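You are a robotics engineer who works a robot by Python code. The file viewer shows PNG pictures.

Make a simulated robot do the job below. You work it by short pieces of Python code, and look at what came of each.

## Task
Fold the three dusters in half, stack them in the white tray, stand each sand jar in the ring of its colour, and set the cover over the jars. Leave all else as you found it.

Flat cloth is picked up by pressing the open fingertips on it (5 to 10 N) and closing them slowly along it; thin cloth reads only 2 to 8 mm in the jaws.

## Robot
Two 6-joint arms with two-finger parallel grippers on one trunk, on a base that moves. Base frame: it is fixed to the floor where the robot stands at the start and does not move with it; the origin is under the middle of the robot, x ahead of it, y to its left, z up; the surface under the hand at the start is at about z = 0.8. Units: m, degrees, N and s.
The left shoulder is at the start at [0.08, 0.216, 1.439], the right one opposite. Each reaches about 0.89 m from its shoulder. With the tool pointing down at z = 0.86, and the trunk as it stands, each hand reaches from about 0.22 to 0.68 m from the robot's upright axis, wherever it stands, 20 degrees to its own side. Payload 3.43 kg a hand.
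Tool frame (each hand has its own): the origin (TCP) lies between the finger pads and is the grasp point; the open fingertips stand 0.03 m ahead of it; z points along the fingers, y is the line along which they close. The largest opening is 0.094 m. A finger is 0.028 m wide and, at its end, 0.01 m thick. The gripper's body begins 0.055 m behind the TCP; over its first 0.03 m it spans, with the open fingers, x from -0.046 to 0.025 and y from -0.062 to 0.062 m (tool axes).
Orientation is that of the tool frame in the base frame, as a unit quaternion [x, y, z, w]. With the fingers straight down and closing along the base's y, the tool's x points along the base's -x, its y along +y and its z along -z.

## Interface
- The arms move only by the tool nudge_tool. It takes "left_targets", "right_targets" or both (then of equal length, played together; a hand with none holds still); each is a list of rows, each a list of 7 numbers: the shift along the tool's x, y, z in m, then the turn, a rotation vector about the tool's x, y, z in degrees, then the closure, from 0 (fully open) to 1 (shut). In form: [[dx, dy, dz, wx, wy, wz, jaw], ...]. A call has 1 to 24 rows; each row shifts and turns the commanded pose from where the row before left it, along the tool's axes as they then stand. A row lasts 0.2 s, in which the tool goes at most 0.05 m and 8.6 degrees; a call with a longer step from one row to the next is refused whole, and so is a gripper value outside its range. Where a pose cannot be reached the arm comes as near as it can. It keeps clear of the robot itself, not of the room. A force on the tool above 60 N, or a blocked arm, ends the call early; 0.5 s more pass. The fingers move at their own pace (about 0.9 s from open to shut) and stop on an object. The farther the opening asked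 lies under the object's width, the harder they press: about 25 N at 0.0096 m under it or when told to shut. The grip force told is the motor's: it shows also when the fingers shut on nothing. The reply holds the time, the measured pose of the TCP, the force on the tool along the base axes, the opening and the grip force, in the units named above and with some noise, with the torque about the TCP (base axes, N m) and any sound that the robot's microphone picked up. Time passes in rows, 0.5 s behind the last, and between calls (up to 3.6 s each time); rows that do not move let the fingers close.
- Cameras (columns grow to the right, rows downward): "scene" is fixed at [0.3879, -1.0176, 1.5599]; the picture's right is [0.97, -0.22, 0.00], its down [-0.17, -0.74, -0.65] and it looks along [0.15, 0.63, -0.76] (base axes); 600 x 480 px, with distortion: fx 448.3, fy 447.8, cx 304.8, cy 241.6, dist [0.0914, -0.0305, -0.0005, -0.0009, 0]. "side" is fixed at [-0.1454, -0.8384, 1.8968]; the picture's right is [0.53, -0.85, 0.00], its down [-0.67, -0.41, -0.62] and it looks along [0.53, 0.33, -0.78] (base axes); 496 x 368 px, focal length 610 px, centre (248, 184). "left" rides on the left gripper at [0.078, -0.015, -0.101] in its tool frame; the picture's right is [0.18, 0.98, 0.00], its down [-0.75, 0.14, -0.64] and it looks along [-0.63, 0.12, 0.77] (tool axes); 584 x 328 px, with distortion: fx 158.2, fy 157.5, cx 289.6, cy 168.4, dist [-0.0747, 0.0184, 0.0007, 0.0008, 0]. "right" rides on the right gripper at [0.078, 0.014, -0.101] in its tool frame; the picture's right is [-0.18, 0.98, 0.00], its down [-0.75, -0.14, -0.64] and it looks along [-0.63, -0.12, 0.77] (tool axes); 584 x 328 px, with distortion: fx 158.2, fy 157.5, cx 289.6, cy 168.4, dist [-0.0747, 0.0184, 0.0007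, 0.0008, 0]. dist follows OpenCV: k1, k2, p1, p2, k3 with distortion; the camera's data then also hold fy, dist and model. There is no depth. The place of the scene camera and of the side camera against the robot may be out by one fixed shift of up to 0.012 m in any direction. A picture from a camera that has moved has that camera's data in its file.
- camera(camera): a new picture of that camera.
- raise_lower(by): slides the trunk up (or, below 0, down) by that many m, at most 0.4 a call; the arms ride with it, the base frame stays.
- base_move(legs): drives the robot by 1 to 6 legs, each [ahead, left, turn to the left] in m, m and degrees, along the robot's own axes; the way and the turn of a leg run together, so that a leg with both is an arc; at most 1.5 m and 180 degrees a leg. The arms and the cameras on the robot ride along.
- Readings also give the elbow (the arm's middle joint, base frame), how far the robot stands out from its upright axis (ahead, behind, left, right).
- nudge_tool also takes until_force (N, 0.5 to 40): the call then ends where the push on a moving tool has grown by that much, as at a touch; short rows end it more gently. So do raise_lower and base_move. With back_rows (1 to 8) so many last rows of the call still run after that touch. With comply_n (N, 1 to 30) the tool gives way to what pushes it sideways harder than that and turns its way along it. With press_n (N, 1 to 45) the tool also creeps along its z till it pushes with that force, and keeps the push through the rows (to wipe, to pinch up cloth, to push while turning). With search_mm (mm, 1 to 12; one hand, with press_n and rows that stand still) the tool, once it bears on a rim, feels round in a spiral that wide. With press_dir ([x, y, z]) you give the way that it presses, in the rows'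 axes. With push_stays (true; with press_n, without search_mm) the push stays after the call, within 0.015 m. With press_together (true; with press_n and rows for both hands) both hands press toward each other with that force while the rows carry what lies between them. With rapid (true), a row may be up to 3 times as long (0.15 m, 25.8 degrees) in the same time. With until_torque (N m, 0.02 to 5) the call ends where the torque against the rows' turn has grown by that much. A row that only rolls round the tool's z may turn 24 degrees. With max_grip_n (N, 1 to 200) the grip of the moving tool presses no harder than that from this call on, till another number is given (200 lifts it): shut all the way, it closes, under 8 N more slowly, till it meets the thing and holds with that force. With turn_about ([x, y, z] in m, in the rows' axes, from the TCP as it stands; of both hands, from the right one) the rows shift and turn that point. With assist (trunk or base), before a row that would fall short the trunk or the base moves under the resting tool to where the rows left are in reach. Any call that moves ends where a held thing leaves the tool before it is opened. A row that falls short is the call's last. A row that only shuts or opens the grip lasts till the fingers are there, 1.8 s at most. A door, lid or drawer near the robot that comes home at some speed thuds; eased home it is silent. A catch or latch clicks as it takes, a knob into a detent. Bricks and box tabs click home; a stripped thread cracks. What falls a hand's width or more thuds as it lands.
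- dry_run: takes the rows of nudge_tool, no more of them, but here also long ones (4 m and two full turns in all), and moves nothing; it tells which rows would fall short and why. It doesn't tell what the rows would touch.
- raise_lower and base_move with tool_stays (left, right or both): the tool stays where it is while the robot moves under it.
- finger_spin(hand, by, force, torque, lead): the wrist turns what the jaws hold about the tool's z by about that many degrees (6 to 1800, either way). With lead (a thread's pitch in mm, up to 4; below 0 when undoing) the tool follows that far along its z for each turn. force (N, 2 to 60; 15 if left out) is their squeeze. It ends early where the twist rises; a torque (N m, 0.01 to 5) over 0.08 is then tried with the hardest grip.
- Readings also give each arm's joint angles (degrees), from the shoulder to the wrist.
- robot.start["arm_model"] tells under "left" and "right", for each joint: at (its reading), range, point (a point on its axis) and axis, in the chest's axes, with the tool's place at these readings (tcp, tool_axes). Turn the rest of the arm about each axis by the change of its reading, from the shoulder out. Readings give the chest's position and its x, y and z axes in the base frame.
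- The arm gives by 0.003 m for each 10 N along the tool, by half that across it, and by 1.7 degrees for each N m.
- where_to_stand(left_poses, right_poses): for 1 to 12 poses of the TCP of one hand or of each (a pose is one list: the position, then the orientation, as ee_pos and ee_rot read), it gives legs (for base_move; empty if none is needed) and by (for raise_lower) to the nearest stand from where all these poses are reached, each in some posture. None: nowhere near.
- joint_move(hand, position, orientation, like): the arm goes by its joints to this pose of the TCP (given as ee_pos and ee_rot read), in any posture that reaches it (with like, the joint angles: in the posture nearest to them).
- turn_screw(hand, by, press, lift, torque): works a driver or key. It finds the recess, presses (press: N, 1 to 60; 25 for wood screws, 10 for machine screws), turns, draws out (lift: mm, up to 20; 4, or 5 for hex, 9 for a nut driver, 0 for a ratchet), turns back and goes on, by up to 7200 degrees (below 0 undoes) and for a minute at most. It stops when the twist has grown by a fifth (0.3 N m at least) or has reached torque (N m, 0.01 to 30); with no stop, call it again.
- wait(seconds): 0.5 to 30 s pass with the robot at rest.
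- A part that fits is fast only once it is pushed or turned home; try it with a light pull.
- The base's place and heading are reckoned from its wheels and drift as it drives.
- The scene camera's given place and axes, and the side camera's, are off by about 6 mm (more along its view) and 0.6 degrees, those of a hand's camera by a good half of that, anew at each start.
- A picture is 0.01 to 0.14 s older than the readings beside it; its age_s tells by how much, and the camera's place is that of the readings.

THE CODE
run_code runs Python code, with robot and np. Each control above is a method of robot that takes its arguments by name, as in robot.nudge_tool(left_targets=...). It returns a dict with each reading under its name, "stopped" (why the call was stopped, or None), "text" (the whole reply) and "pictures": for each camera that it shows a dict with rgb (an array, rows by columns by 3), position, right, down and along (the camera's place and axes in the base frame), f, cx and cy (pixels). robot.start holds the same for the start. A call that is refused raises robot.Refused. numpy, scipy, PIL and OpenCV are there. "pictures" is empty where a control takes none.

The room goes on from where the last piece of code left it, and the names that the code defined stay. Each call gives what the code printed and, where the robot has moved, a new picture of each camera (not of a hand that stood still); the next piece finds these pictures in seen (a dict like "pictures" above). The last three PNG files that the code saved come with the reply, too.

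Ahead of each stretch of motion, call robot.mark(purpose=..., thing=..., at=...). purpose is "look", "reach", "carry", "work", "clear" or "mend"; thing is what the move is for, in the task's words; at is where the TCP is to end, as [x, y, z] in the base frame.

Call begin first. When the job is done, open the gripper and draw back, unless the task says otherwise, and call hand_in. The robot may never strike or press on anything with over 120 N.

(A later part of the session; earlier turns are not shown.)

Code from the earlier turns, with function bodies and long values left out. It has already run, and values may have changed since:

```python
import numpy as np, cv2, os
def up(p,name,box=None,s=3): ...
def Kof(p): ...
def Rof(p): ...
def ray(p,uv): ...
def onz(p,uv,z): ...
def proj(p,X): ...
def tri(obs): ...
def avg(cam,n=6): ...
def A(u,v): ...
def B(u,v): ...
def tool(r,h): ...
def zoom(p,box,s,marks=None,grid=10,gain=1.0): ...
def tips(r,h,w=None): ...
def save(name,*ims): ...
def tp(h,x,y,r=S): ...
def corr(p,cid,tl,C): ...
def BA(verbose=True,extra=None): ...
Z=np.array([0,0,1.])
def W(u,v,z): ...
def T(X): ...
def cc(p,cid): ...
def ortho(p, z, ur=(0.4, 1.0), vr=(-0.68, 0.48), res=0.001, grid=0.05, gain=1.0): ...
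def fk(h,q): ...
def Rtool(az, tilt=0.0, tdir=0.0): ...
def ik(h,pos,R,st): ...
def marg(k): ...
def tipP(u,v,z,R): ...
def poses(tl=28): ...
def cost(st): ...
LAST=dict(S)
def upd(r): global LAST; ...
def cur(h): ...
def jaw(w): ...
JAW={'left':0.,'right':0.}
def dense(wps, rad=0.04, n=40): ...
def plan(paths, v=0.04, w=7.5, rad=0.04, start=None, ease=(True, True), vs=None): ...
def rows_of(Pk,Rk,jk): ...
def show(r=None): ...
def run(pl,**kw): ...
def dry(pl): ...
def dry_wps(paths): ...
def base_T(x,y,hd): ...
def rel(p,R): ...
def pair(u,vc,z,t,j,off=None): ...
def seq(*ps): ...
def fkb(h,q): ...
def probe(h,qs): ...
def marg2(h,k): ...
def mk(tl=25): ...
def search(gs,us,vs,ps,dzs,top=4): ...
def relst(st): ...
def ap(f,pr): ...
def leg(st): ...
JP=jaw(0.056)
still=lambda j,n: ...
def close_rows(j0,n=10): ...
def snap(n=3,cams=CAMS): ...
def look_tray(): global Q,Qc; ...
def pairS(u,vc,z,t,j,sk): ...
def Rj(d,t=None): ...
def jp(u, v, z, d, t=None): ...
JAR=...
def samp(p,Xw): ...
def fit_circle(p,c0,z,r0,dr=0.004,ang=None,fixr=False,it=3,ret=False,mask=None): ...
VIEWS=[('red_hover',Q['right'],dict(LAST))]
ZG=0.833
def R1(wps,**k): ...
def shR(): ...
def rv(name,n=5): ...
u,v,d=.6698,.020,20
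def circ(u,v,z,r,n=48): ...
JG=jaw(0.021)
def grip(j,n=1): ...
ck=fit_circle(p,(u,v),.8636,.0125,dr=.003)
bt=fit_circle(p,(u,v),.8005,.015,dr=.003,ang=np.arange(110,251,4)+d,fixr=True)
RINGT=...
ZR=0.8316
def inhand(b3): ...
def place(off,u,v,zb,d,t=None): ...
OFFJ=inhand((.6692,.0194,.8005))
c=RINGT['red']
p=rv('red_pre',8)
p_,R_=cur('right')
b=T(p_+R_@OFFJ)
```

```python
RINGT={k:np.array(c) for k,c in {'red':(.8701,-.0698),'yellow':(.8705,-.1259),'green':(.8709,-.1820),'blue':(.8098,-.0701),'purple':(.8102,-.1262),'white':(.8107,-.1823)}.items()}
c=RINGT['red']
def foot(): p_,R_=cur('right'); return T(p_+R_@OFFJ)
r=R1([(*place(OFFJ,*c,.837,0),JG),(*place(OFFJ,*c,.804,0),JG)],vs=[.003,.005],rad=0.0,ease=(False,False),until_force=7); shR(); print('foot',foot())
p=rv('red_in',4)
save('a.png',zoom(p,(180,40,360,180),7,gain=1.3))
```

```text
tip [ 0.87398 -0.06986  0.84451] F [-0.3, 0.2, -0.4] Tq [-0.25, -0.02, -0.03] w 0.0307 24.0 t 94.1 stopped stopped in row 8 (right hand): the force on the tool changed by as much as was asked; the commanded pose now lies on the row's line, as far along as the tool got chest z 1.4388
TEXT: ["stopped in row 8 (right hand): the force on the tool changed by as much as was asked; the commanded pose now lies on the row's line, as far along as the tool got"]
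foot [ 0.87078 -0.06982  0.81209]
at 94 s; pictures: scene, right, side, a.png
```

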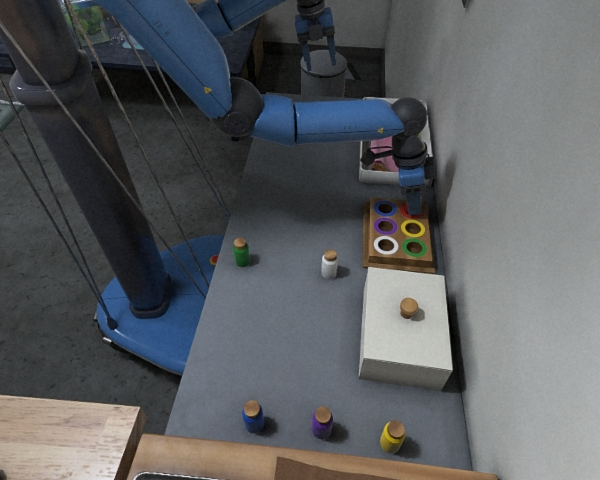

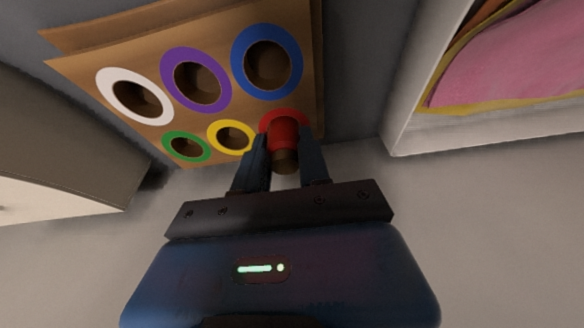

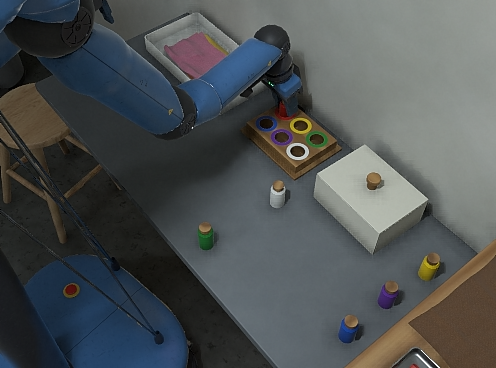

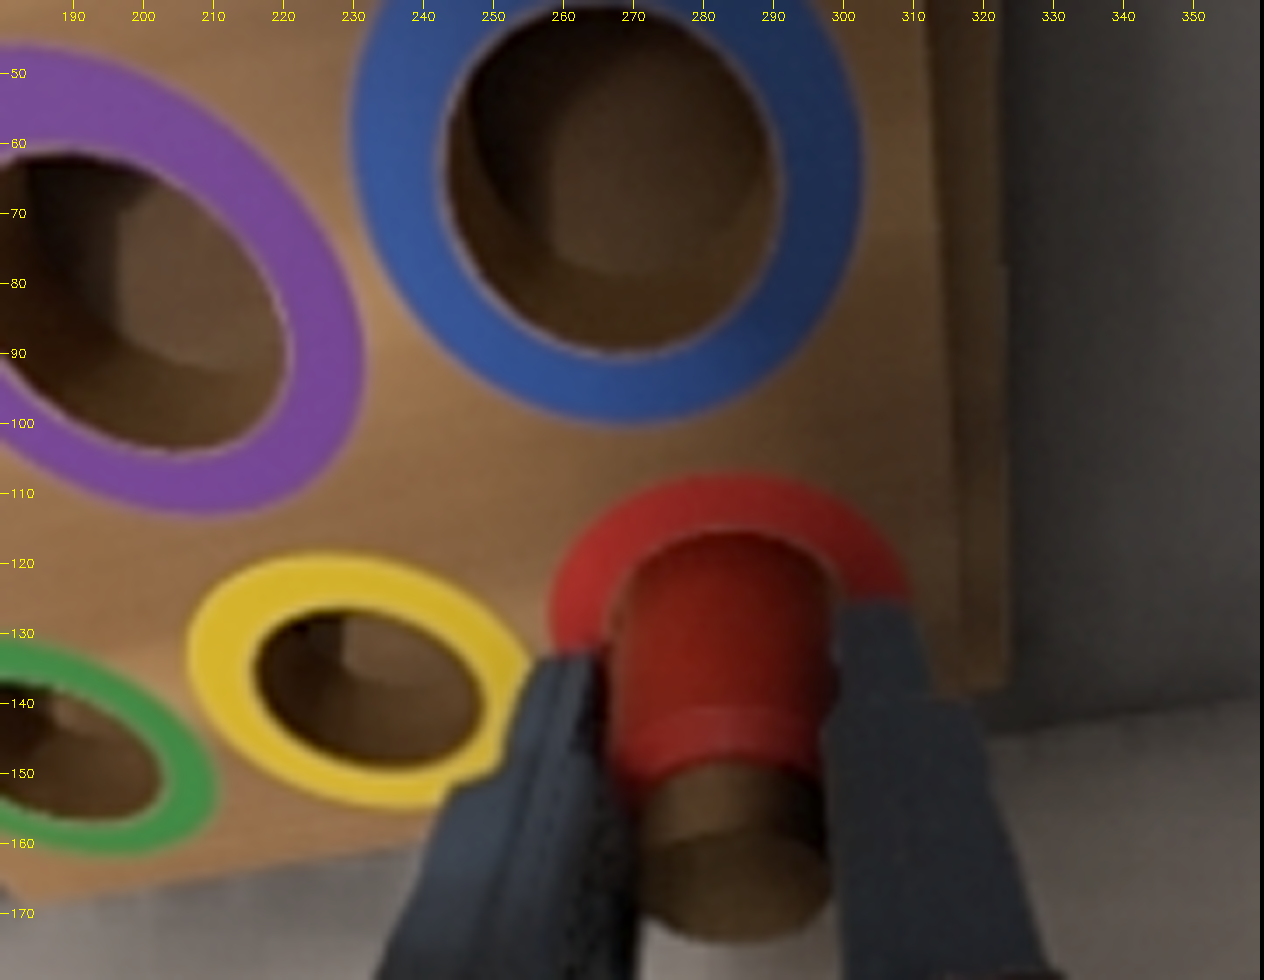

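```python
JO=jaw(0.045)
def jars_now(names):
    s_=cc(avg('scene',3),'scene');d_=cc(avg('side',3),'side')
    for k in names:
        a=fit_circle(s_,JAR[k][:2],.8636,.0125,dr=.004);b=fit_circle(d_,JAR[k][:2],.8636,.0125,dr=.004)
        print(k,None if a is None else a.round(4),None if b is None else b.round(4))
jars_now(['green','white','blue','purple','yellow'])
DR=np.array([-0.0035,-0.001])
def leave_to(name,via=(),zh=.887,t=None,zup=.897):
    u,v,d=JAR[name];u+=DR[0];v+=DR[1]
    p_,R_=cur('right'); tip=p_+.03*R_[:,2]
    robot.mark(purpose='clear',thing='jar in its ring',at=list(map(float,p_+Z*(zup-tip[2]))))
    grip(JO)
    robot.mark(purpose='reach',thing=name+' jar',at=list(map(float,jp(u,v,ZG,d,t)[0])))
    wps=[(p_+Z*(zup-tip[2]),R_,JO)]+list(via)+[(*jp(u,v,zh+.012,d,t),JP),(*jp(u,v,zh,d,t),JP)]
    tt=dry(plan({'right':wps},vs=[.02]+[.045]*(len(via)+1)+[.02],rad=0.012))
    if 'every' not in tt: print(tt); return
    r=R1(wps,vs=[.02]+[.045]*(len(via)+1)+[.02],rad=0.012); shR()
    return see_jar(name,u,v)
def see_jar(name,u,v):
    p=rv(name+'_hover')
    ck=fit_circle(p,(u,v),.8655,.0124,dr=.005); print('cork',ck)
    uv=proj(p,W(u,v,.84))[0].astype(int)
    save('a.png',zoom(p,(max(uv[0]-90,0),max(uv[1]-60,0),uv[0]+90,uv[1]+70),6,np.vstack([proj(p,circ(*ck[:2],.8015,.0155)),proj(p,circ(*ck[:2],.8655,.0124))]) if ck is not None else None,gain=1.4))
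    return ck
ck=leave_to('green')
```

```text
green [ 0.5107 -0.2375  0.0121  0.0001 58.    ] [ 0.5121 -0.2385  0.0124  0.0001 51.    ]
white [ 0.6987 -0.2525  0.0134  0.0002 43.    ] [ 0.6991 -0.2474  0.0123  0.0004 39.    ]
blue [ 0.6005 -0.5692  0.0122  0.0002 61.    ] [ 0.6017 -0.57    0.0123  0.0001 65.    ]
purple [ 0.711  -0.5659  0.0123  0.0002 66.    ] [ 0.712  -0.5666  0.0121  0.0002 67.    ]
yellow [ 0.8208 -0.573   0.013   0.0004 34.    ] [ 0.823  -0.5737  0.0123  0.0002 51.    ]
tip [ 0.50866 -0.24137  0.88851] F [-0.4, -1.0, 0.9] Tq [-0.02, 0.2, 0.02] w 0.0567 0.0 t 98.5 stopped None chest z 1.4389
cork [ 0.50734 -0.23882  0.01216  0.00019 58.     ]
at 99 s; pictures: scene, right, side, a.png
```

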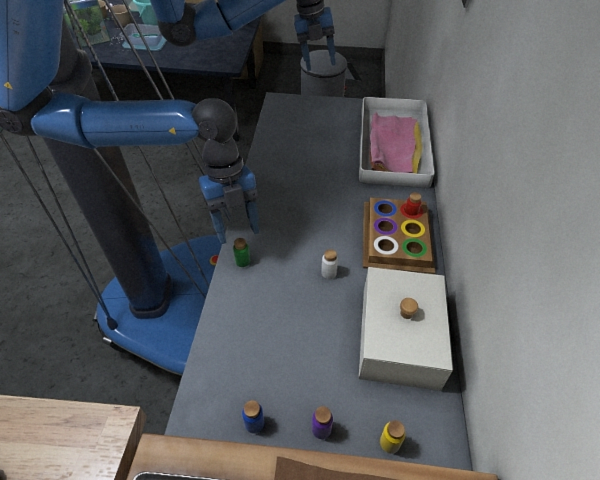

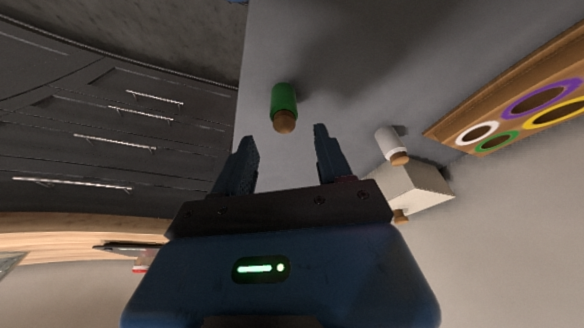

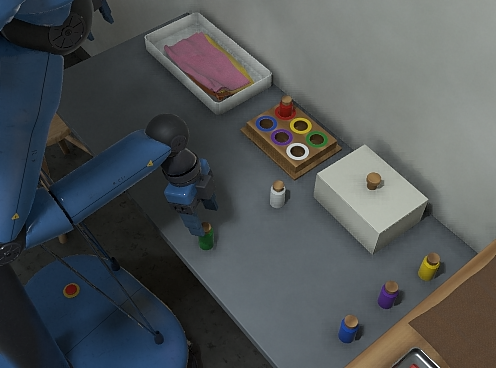

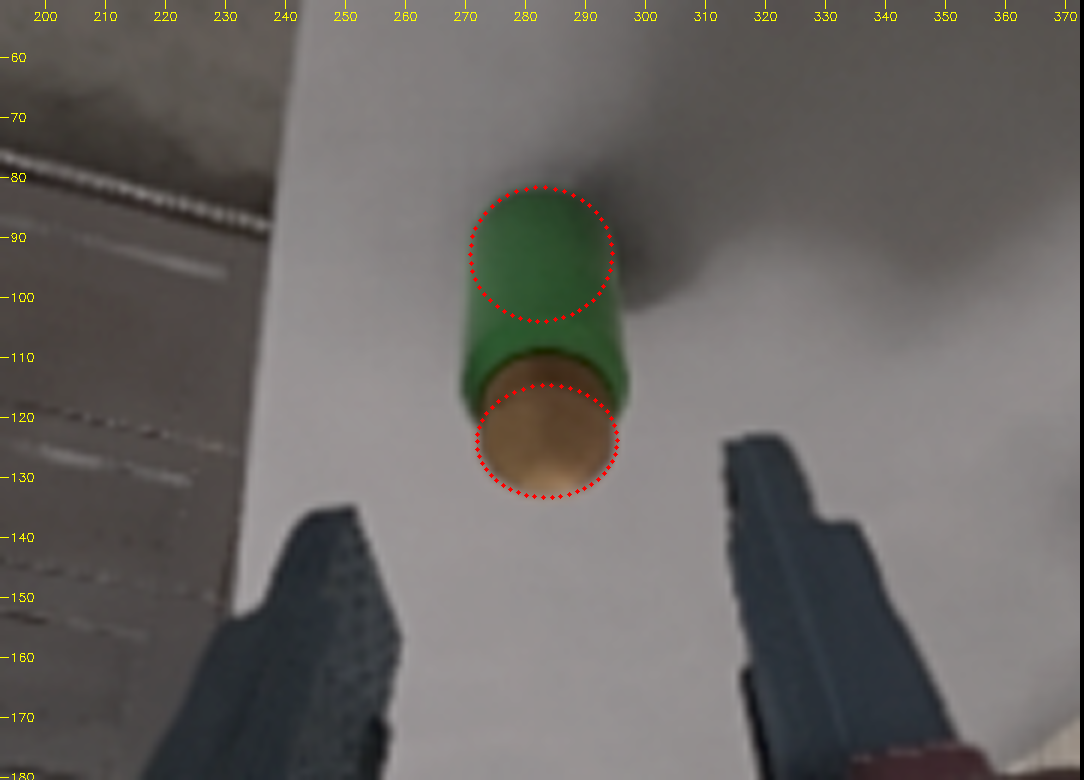

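```python
def lat(d): return np.array([-np.sin(np.radians(d)),np.cos(np.radians(d))])
def pick(name,ck,t=None):
    global OFFJ
    d=JAR[name][2]; u,v=np.array(ck[:2])+0.001*lat(d)+0.0015*np.array([np.cos(np.radians(d)),np.sin(np.radians(d))])
    r=R1([(*jp(u,v,.868,d,t),JP),(*jp(u,v,ZG,d,t),JP)],vs=[.015,.015],rad=0.005); shR()
    if r['stopped']: return None
    r=grip(JG); shR()
    p=rv(name+'_held',8)
    c2=fit_circle(p,ck,.8655,.0123,dr=.003); bt=fit_circle(p,ck,.8005,.0155,dr=.003,ang=np.arange(110,251,4)+d,fixr=True)
    print('cork',c2,'foot',bt)
    OFFJ=inhand((*bt[:2],.8005)); print('off',OFFJ)
    save('a.png',zoom(p,(230,85,345,190),7,np.vstack([proj(p,circ(*bt[:2],.8005,.0155)),proj(p,circ(*c2[:2],.8655,.0123))]),gain=1.6))
    return bt if 0.027<r['right_grip_width']<0.034 else None
def carry(name,bt,via=(),zl=.88,t=None):
    d=JAR[name][2]; c=RINGT[name]
    robot.mark(purpose='carry',thing=name+' jar to the '+name+' ring',at=list(map(float,place(OFFJ,*c,.811,0,t)[0])))
    wps=[(*place(OFFJ,*bt[:2],zl,d,t),JG)]+[(*place(OFFJ,*w,t),JG) for w in via]+[(*place(OFFJ,*c,zl,0,t),JG),(*place(OFFJ,*c,.840,0,t),JG)]
    vs=[.025]+[.04]*(len(via)+1)+[.014]
    tt=dry(plan({'right':wps},vs=vs,rad=0.018))
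    if 'every' not in tt: print(tt); return
    r=R1(wps,vs=vs,rad=0.018); shR()
    return see_ring(name)
def see_ring(name):
    c=RINGT[name]; p=rv(name+'_pre',8); b=foot(); print('foot by arm',b)
    fs=fit_circle(p,b,b[2],.0155,dr=.003,ang=np.arange(120,241,3),fixr=True); print('foot seen',fs)
    ro=fit_circle(p,c,ZR,.026,dr=.003,ang=np.arange(80,281,4)); ri=fit_circle(p,c,ZR,.017,dr=.003,ang=np.arange(110,251,4),fixr=True); print('ring',c,ro,ri)
    save('b.png',zoom(p,(220,70,350,185),8,np.vstack([proj(p,circ(*b,.0155)),proj(p,circ(*ro[:2],ZR,.017)),proj(p,circ(*ro[:2],ZR,ro[2]))]),gain=1.4))
    return ro,ri,fs
bt=pick('green',ck)
if bt is not None: m=carry('green',bt)
```

```text
tip [ 0.51055 -0.24203  0.8326 ] F [-0.7, 0.4, 1.4] Tq [-0.23, 0.12, -0.04] w 0.0567 0.1 t 100.1 stopped None chest z 1.4389
tip [ 0.51064 -0.242    0.8324 ] F [-1.0, 0.2, 1.5] Tq [-0.18, 0.09, -0.02] w 0.0307 24.8 t 101.1 stopped None chest z 1.4389
cork [ 0.50855 -0.23887  0.01231  0.00035 47.     ] foot [ 0.50794 -0.23938  0.0155   0.00012 36.     ]
off [ 0.01166 -0.00092  0.05991]
tip [ 0.87411 -0.18267  0.87345] F [-0.5, -0.3, 0.1] Tq [-0.13, 0.2, -0.09] w 0.0307 24.8 t 105.3 stopped None chest z 1.4389
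foot by arm [ 0.87069 -0.18366  0.84153]
foot seen [ 0.87077 -0.18399  0.0155   0.00026 32.     ]
ring [ 0.8709 -0.182 ] [ 0.87103 -0.18179  0.02596  0.00007 51.     ] [ 0.87101 -0.18159  0.017    0.00013 36.     ]
at 105 s; pictures: scene, right, side, a.png, b.png
```

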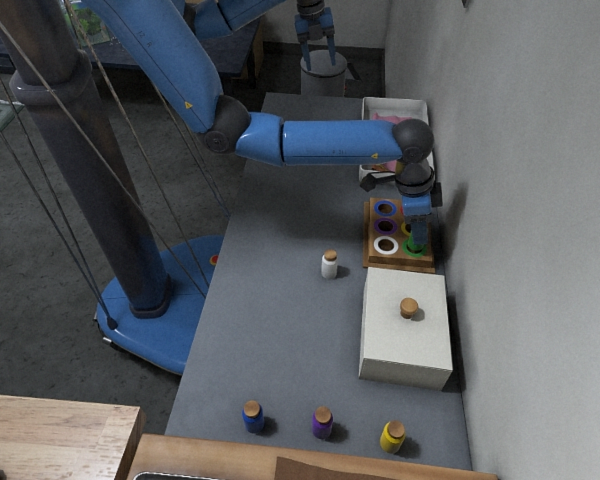

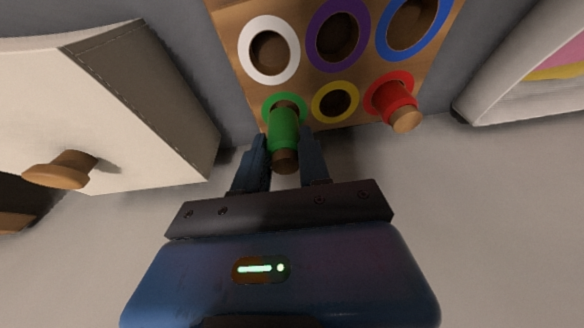

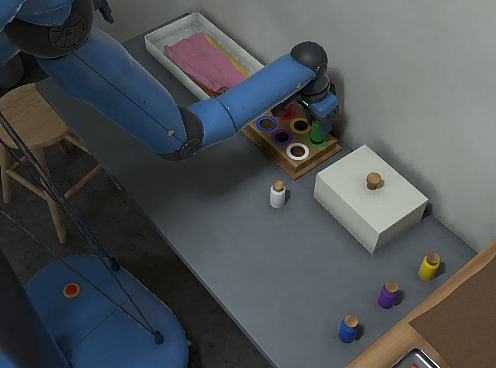

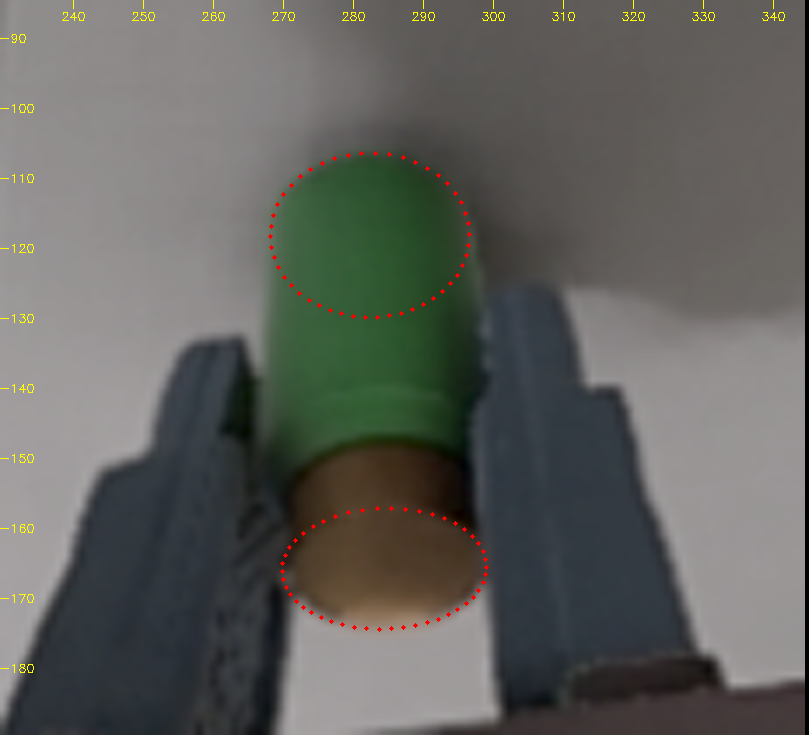

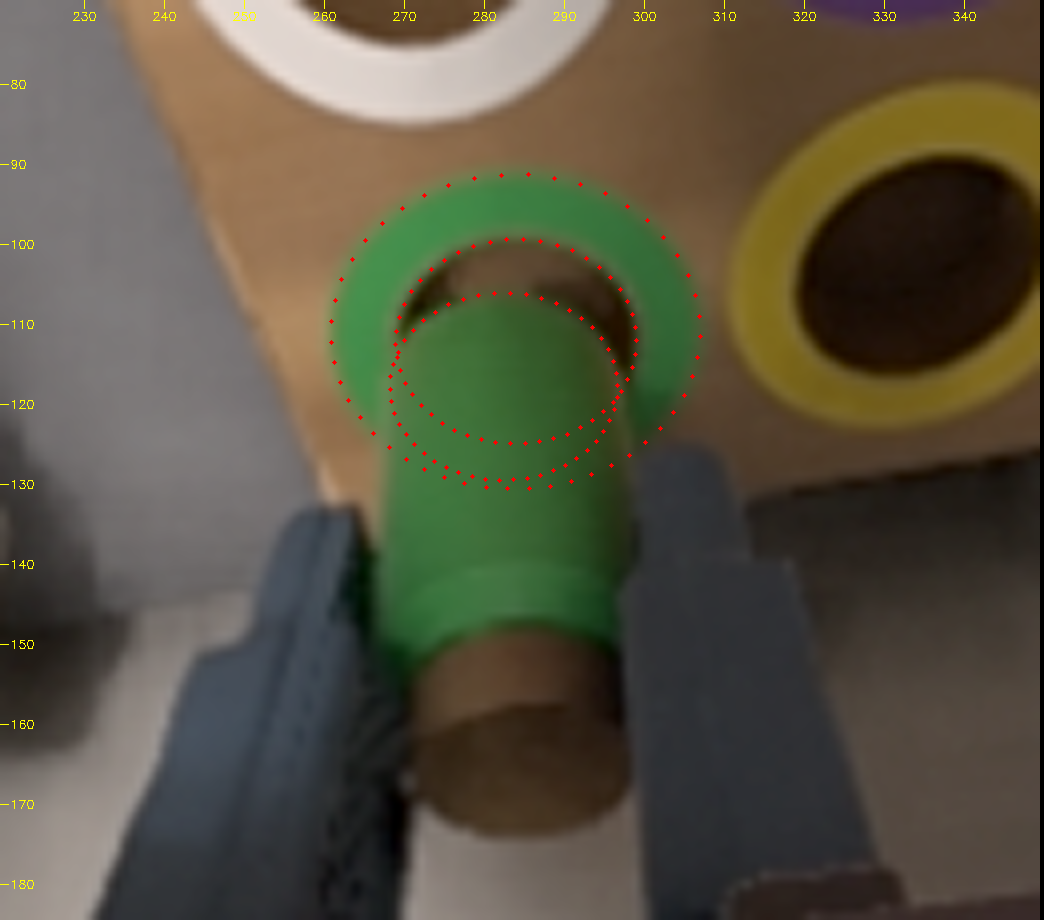

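```python
def insert(name,c,t=None):
    r=R1([(*place(OFFJ,*c,.8365,0,t),JG),(*place(OFFJ,*c,.806,0,t),JG)],vs=[.003,.005],rad=0.0,ease=(False,False),until_force=7); shR(); b=foot(); print('foot',b)
    return b[2]<0.815
ok=insert('green',(.8708,-.1817))
if ok:
    ck=leave_to('yellow',via=[(*jp(.855,-.25,.935,-8,17),JP),(*jp(.822,-.50,.935,-32,20),JP)],t=20)
    p=cc(VIEWS[-1][1],'right'); save('b.png',zoom(p,(0,0,584,230),3,grid=20,gain=1.3))
```

```text
tip [ 0.87488 -0.18038  0.84425] F [-0.2, 0.9, 1.0] Tq [-0.1, 0.29, -0.05] w 0.0307 24.8 t 107.5 stopped stopped in row 8 (right hand): the force on the tool changed by as much as was asked; the commanded pose now lies on the row's line, as far along as the tool got chest z 1.4389
TEXT: ["stopped in row 8 (right hand): the force on the tool changed by as much as was asked; the commanded pose now lies on the row's line, as far along as the tool got"]
foot [ 0.87147 -0.18137  0.81233]
tip [ 0.81867 -0.5772   0.88696] F [-1.1, 0.3, 1.1] Tq [-0.06, 0.17, 0.03] w 0.0556 0.0 t 111.6 stopped None chest z 1.4389
cork [ 0.81711 -0.57386  0.01231  0.00014 53.     ]
at 112 s; pictures: scene, right, side, a.png, b.png
```

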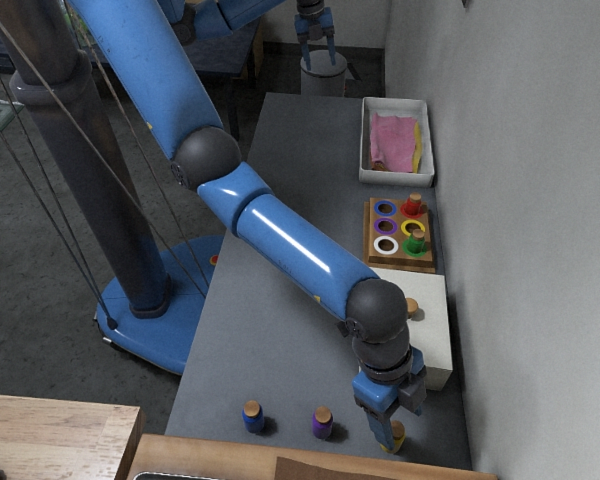

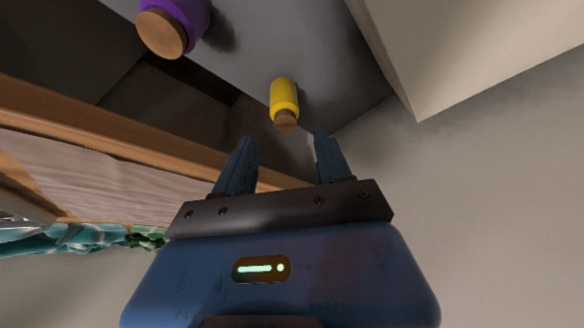

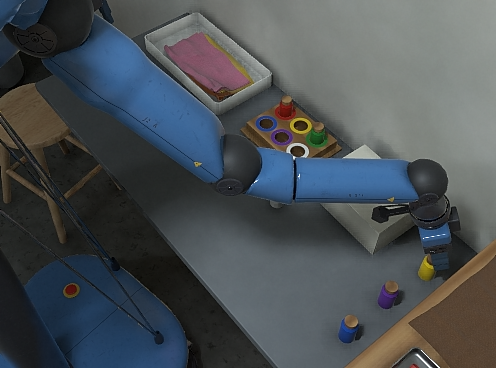

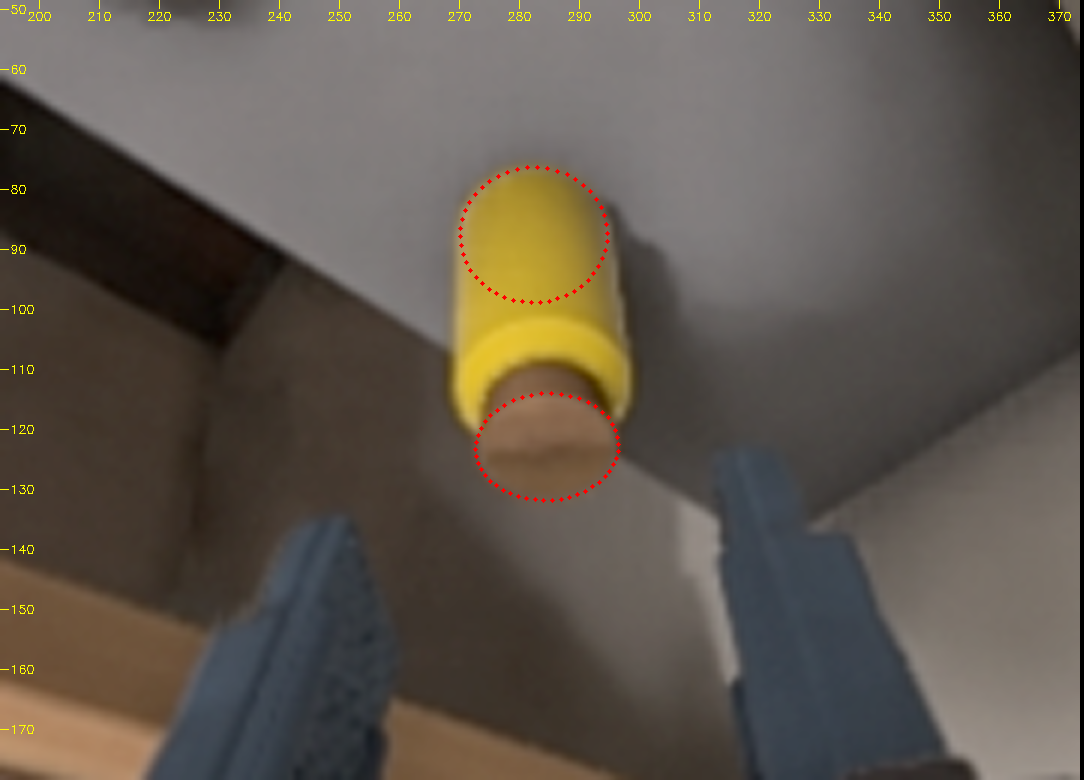

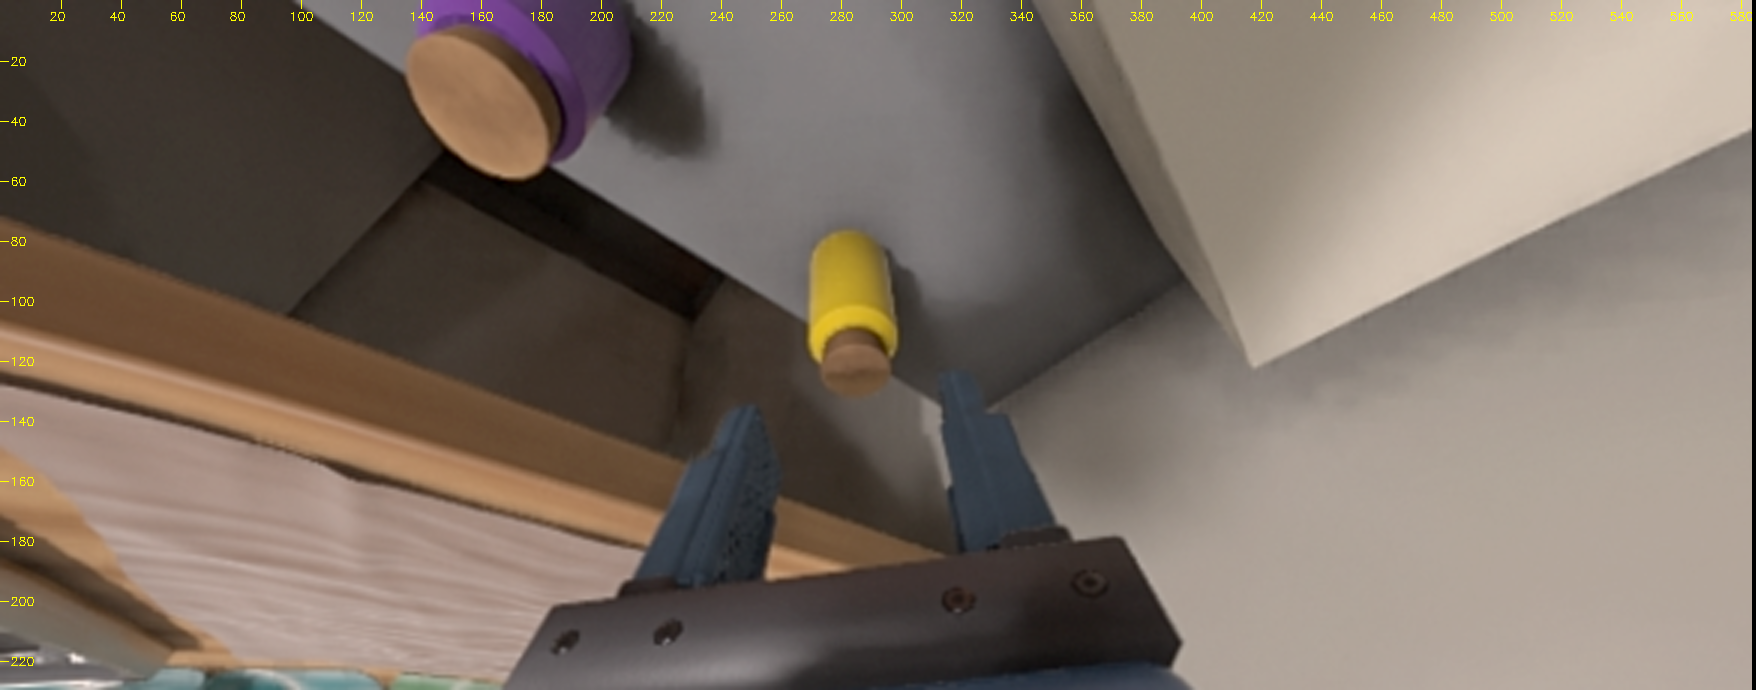

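```python
print('wood edge',T(onz(p,(5,109),.912)),T(onz(p,(150,151),.912)),T(onz(p,(5,109),.905)))
bt=pick('yellow',ck,t=20)
if bt is not None: m=carry('yellow',bt,via=[(.835,-.43,.93,-26),(.85,-.33,.93,-15)],zl=.892,t=20)
```

```text
wood edge [ 0.6641  -0.62613  0.912  ] [ 0.72205 -0.62743  0.912  ] [ 0.65752 -0.63852  0.905  ]
tip [ 0.82162 -0.57593  0.83276] F [-1.0, 0.6, 1.4] Tq [-0.14, 0.17, -0.04] w 0.0556 0.0 t 112.9 stopped None chest z 1.4389
tip [ 0.82197 -0.57602  0.83266] F [-0.7, 0.8, 1.7] Tq [-0.21, 0.26, -0.08] w 0.0306 24.8 t 113.7 stopped None chest z 1.4389
cork [ 0.81804 -0.57349  0.01279  0.00075 34.     ] foot [ 0.81807 -0.57426  0.0155   0.0001  35.     ]
off [ 0.01477 -0.00103  0.05887]
tip [ 0.87285 -0.12445  0.87082] F [-1.7, 0.8, 0.1] Tq [-0.1, -0.05, -0.2] w 0.0306 24.3 t 118.0 stopped None chest z 1.4389
foot by arm [ 0.86889 -0.12576  0.83865]
foot seen [ 0.86884 -0.12548  0.0155   0.00023 37.     ]
ring [ 0.8705 -0.1259] [ 0.87067 -0.12589  0.02616  0.00006 51.     ] [ 0.87037 -0.12572  0.017    0.00008 36.     ]
at 118 s; pictures: scene, right, side, a.png, b.png
```

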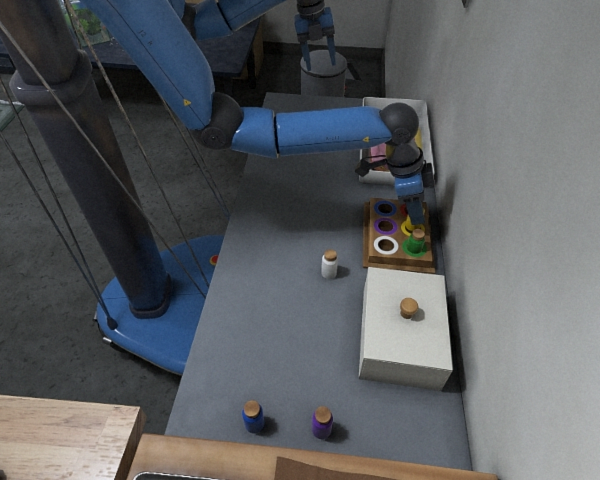

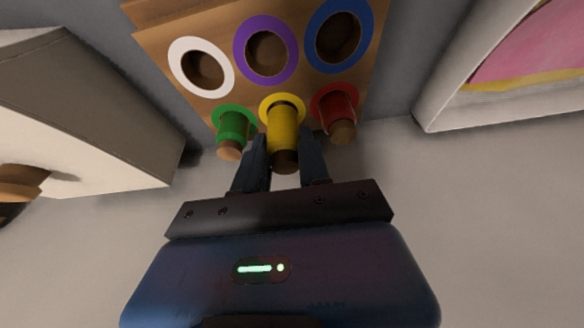

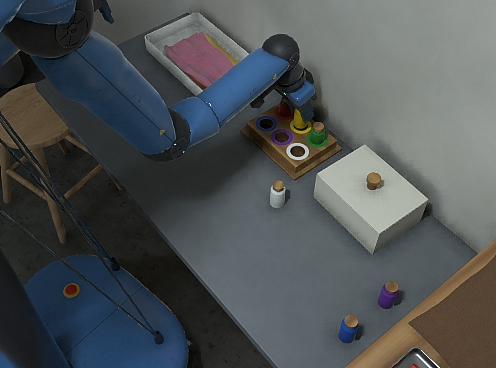

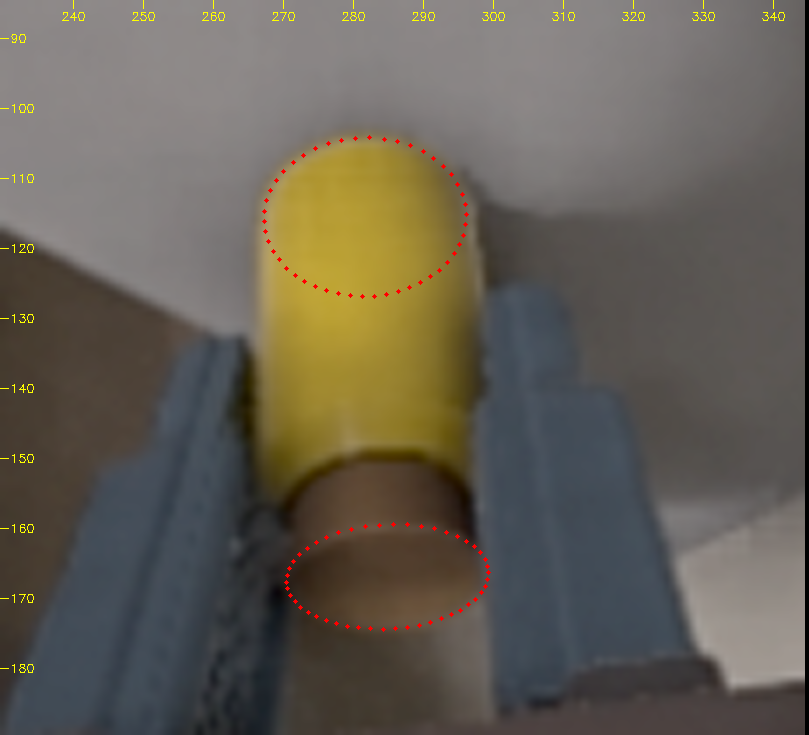

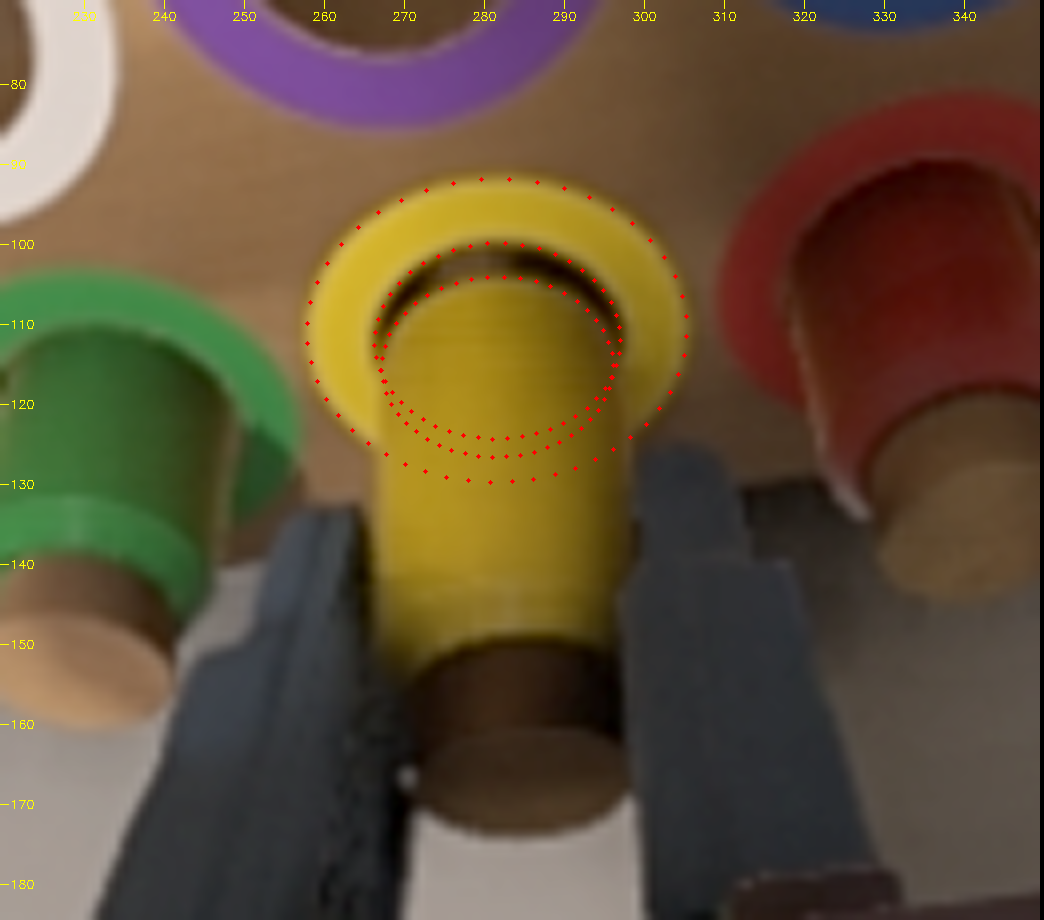

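```python
JO=jaw(0.042); DR=np.array([-0.004,0.0])
ok=insert('yellow',(.8702,-.1259),t=20)
if ok:
    ck=leave_to('blue',via=[(*jp(.78,-.25,.915,-13,18),JP)],zup=.90)
```

```text
tip [ 0.8753  -0.12413  0.84463] F [-0.2, 0.1, 1.0] Tq [-0.2, 0.25, -0.24] w 0.0306 25.0 t 120.1 stopped stopped in row 7 (right hand): the force on the tool changed by as much as was asked; the commanded pose now lies on the row's line, as far along as the tool got chest z 1.4389
TEXT: ["stopped in row 7 (right hand): the force on the tool changed by as much as was asked; the commanded pose now lies on the row's line, as far along as the tool got"]
foot [ 0.87135 -0.12512  0.81244]
tip [ 0.59978 -0.5723   0.88563] F [-1.4, 0.4, 0.5] Tq [-0.09, 0.04, -0.2] w 0.0565 0.0 t 124.3 stopped None chest z 1.4389
cork [ 0.59641 -0.56984  0.01252  0.00018 62.     ]
at 124 s; pictures: scene, right, side, a.png
```

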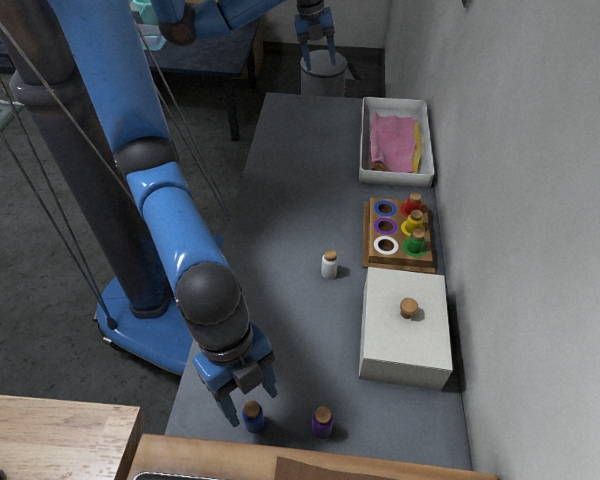

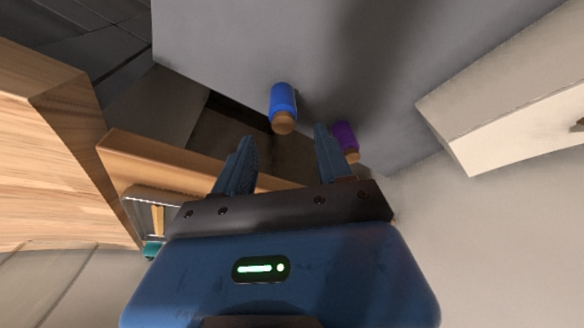

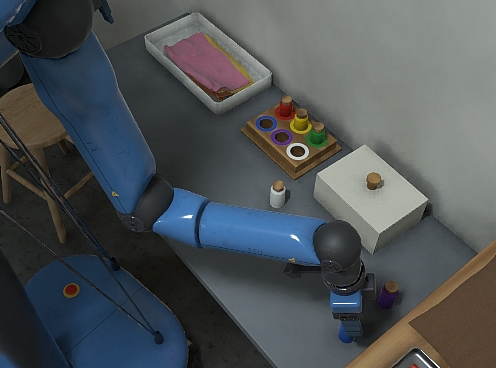

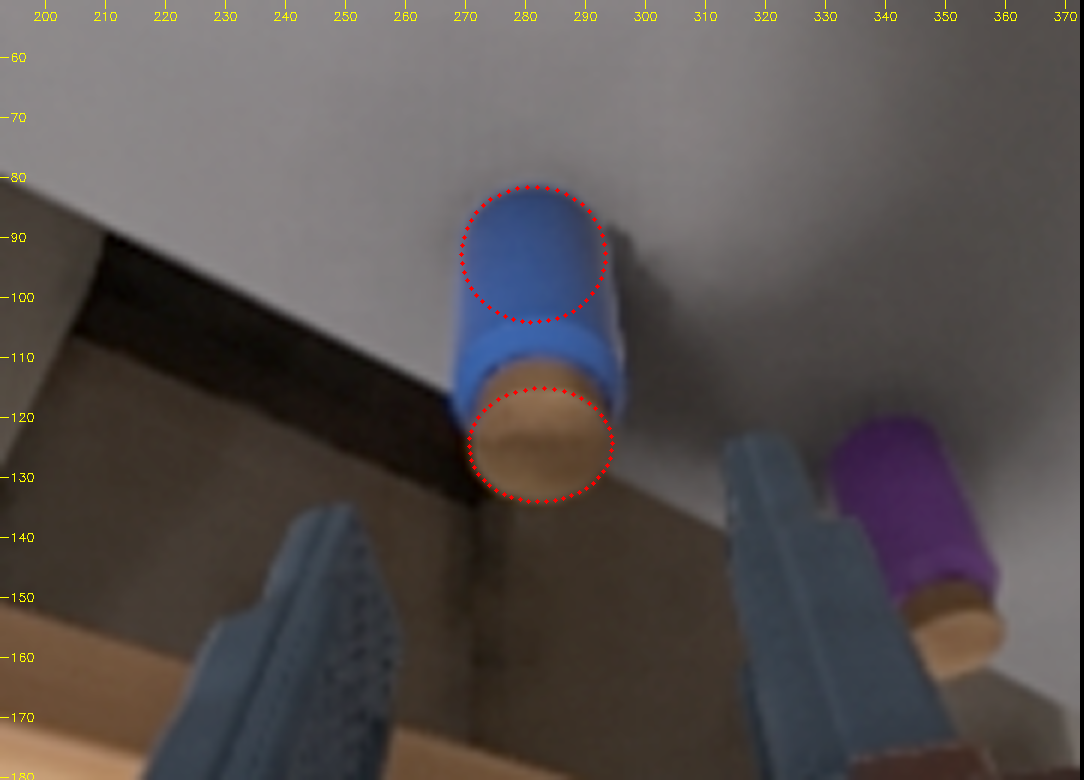

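```python
bt=pick('blue',ck)
if bt is not None: m=carry('blue',bt,zl=.884)
```

```text
tip [ 0.59966 -0.57204  0.83268] F [-1.3, -0.3, 1.2] Tq [-0.17, 0.04, -0.1] w 0.0565 0.0 t 125.5 stopped None chest z 1.4389
tip [ 0.59988 -0.57207  0.83258] F [-1.5, -0.4, 1.4] Tq [-0.06, 0.04, -0.13] w 0.0307 24.9 t 126.3 stopped None chest z 1.4389
cork [ 0.59674 -0.57015  0.01297  0.00067 35.     ] foot [ 0.59728 -0.57035  0.0155   0.00009 35.     ]
off [ 0.01112 -0.00059  0.06025]
tip [ 0.81156 -0.0684   0.87054] F [-0.2, -0.3, -0.2] Tq [0.01, 0.21, -0.04] w 0.0306 25.1 t 130.9 stopped None chest z 1.4389
foot by arm [ 0.80871 -0.06917  0.83843]
foot seen [ 0.80839 -0.06946  0.0155   0.00015 30.     ]
ring [ 0.8098 -0.0701] [ 0.80999 -0.07035  0.02616  0.00005 51.     ] [ 0.81007 -0.07033  0.017    0.00009 36.     ]
at 131 s; pictures: scene, right, side, a.png, b.png
```

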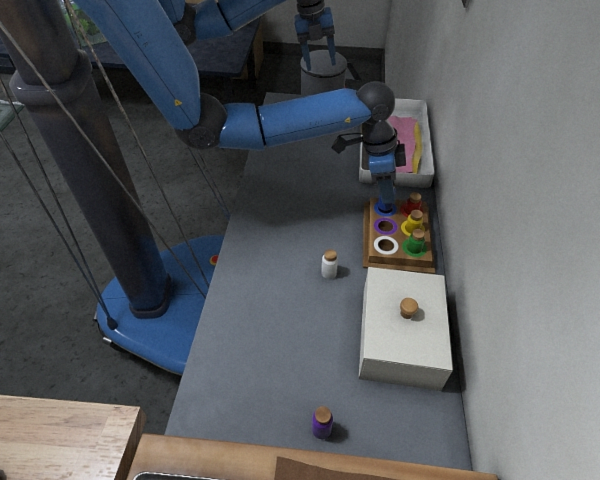

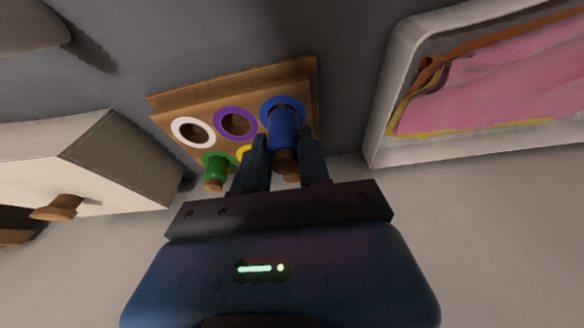

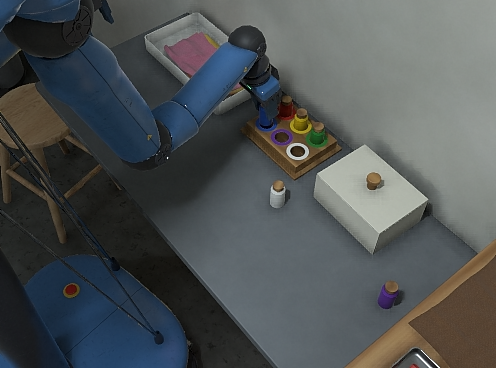

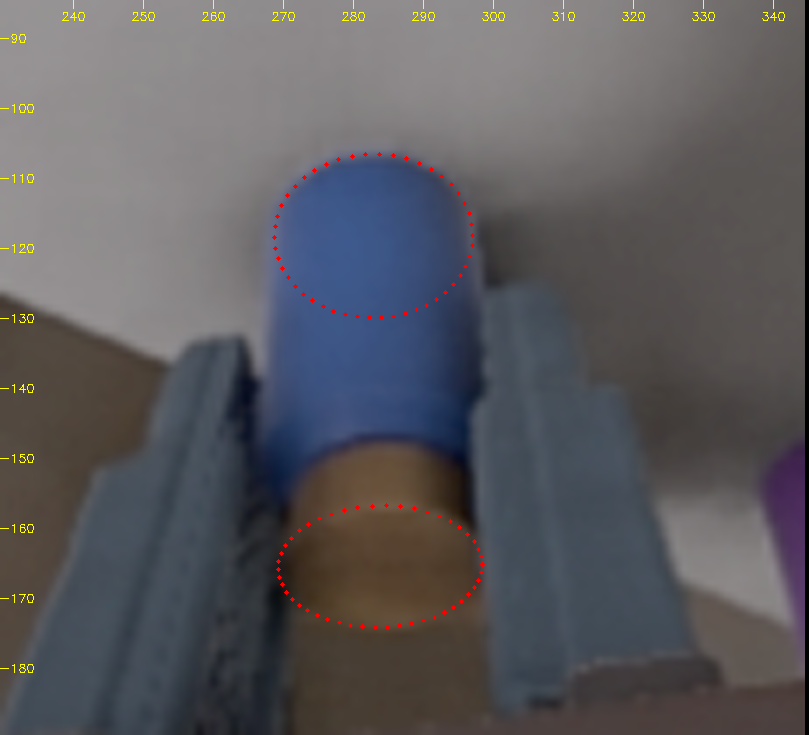

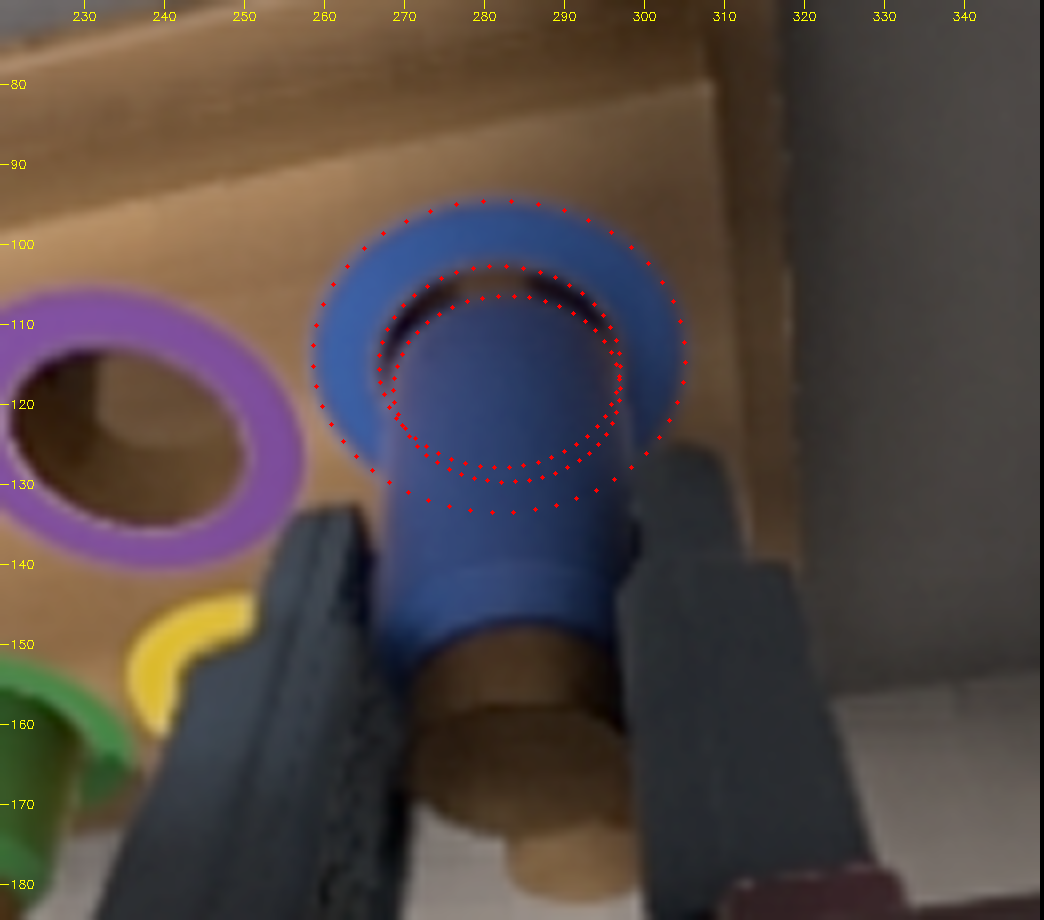

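```python
ok=insert('blue',(.8099,-.0702))
if ok:
    ck=leave_to('purple',via=[(*jp(.745,-.29,.912,-18),JP)],zup=.90)
```

```text
tip [ 0.81284 -0.06944  0.84452] F [-1.1, 0.0, 1.6] Tq [-0.11, 0.06, -0.17] w 0.0306 25.1 t 133.1 stopped stopped in row 7 (right hand): the force on the tool changed by as much as was asked; the commanded pose now lies on the row's line, as far along as the tool got chest z 1.4389
TEXT: ["stopped in row 7 (right hand): the force on the tool changed by as much as was asked; the commanded pose now lies on the row's line, as far along as the tool got"]
foot [ 0.80993 -0.06989  0.81242]
tip [ 0.70986 -0.56777  0.88782] F [-0.2, -0.6, 0.7] Tq [-0.18, 0.22, 0.05] w 0.0546 0.1 t 137.3 stopped None chest z 1.4389
cork [ 0.70656 -0.56662  0.01243  0.00014 70.     ]
at 137 s; pictures: scene, right, side, a.png
```

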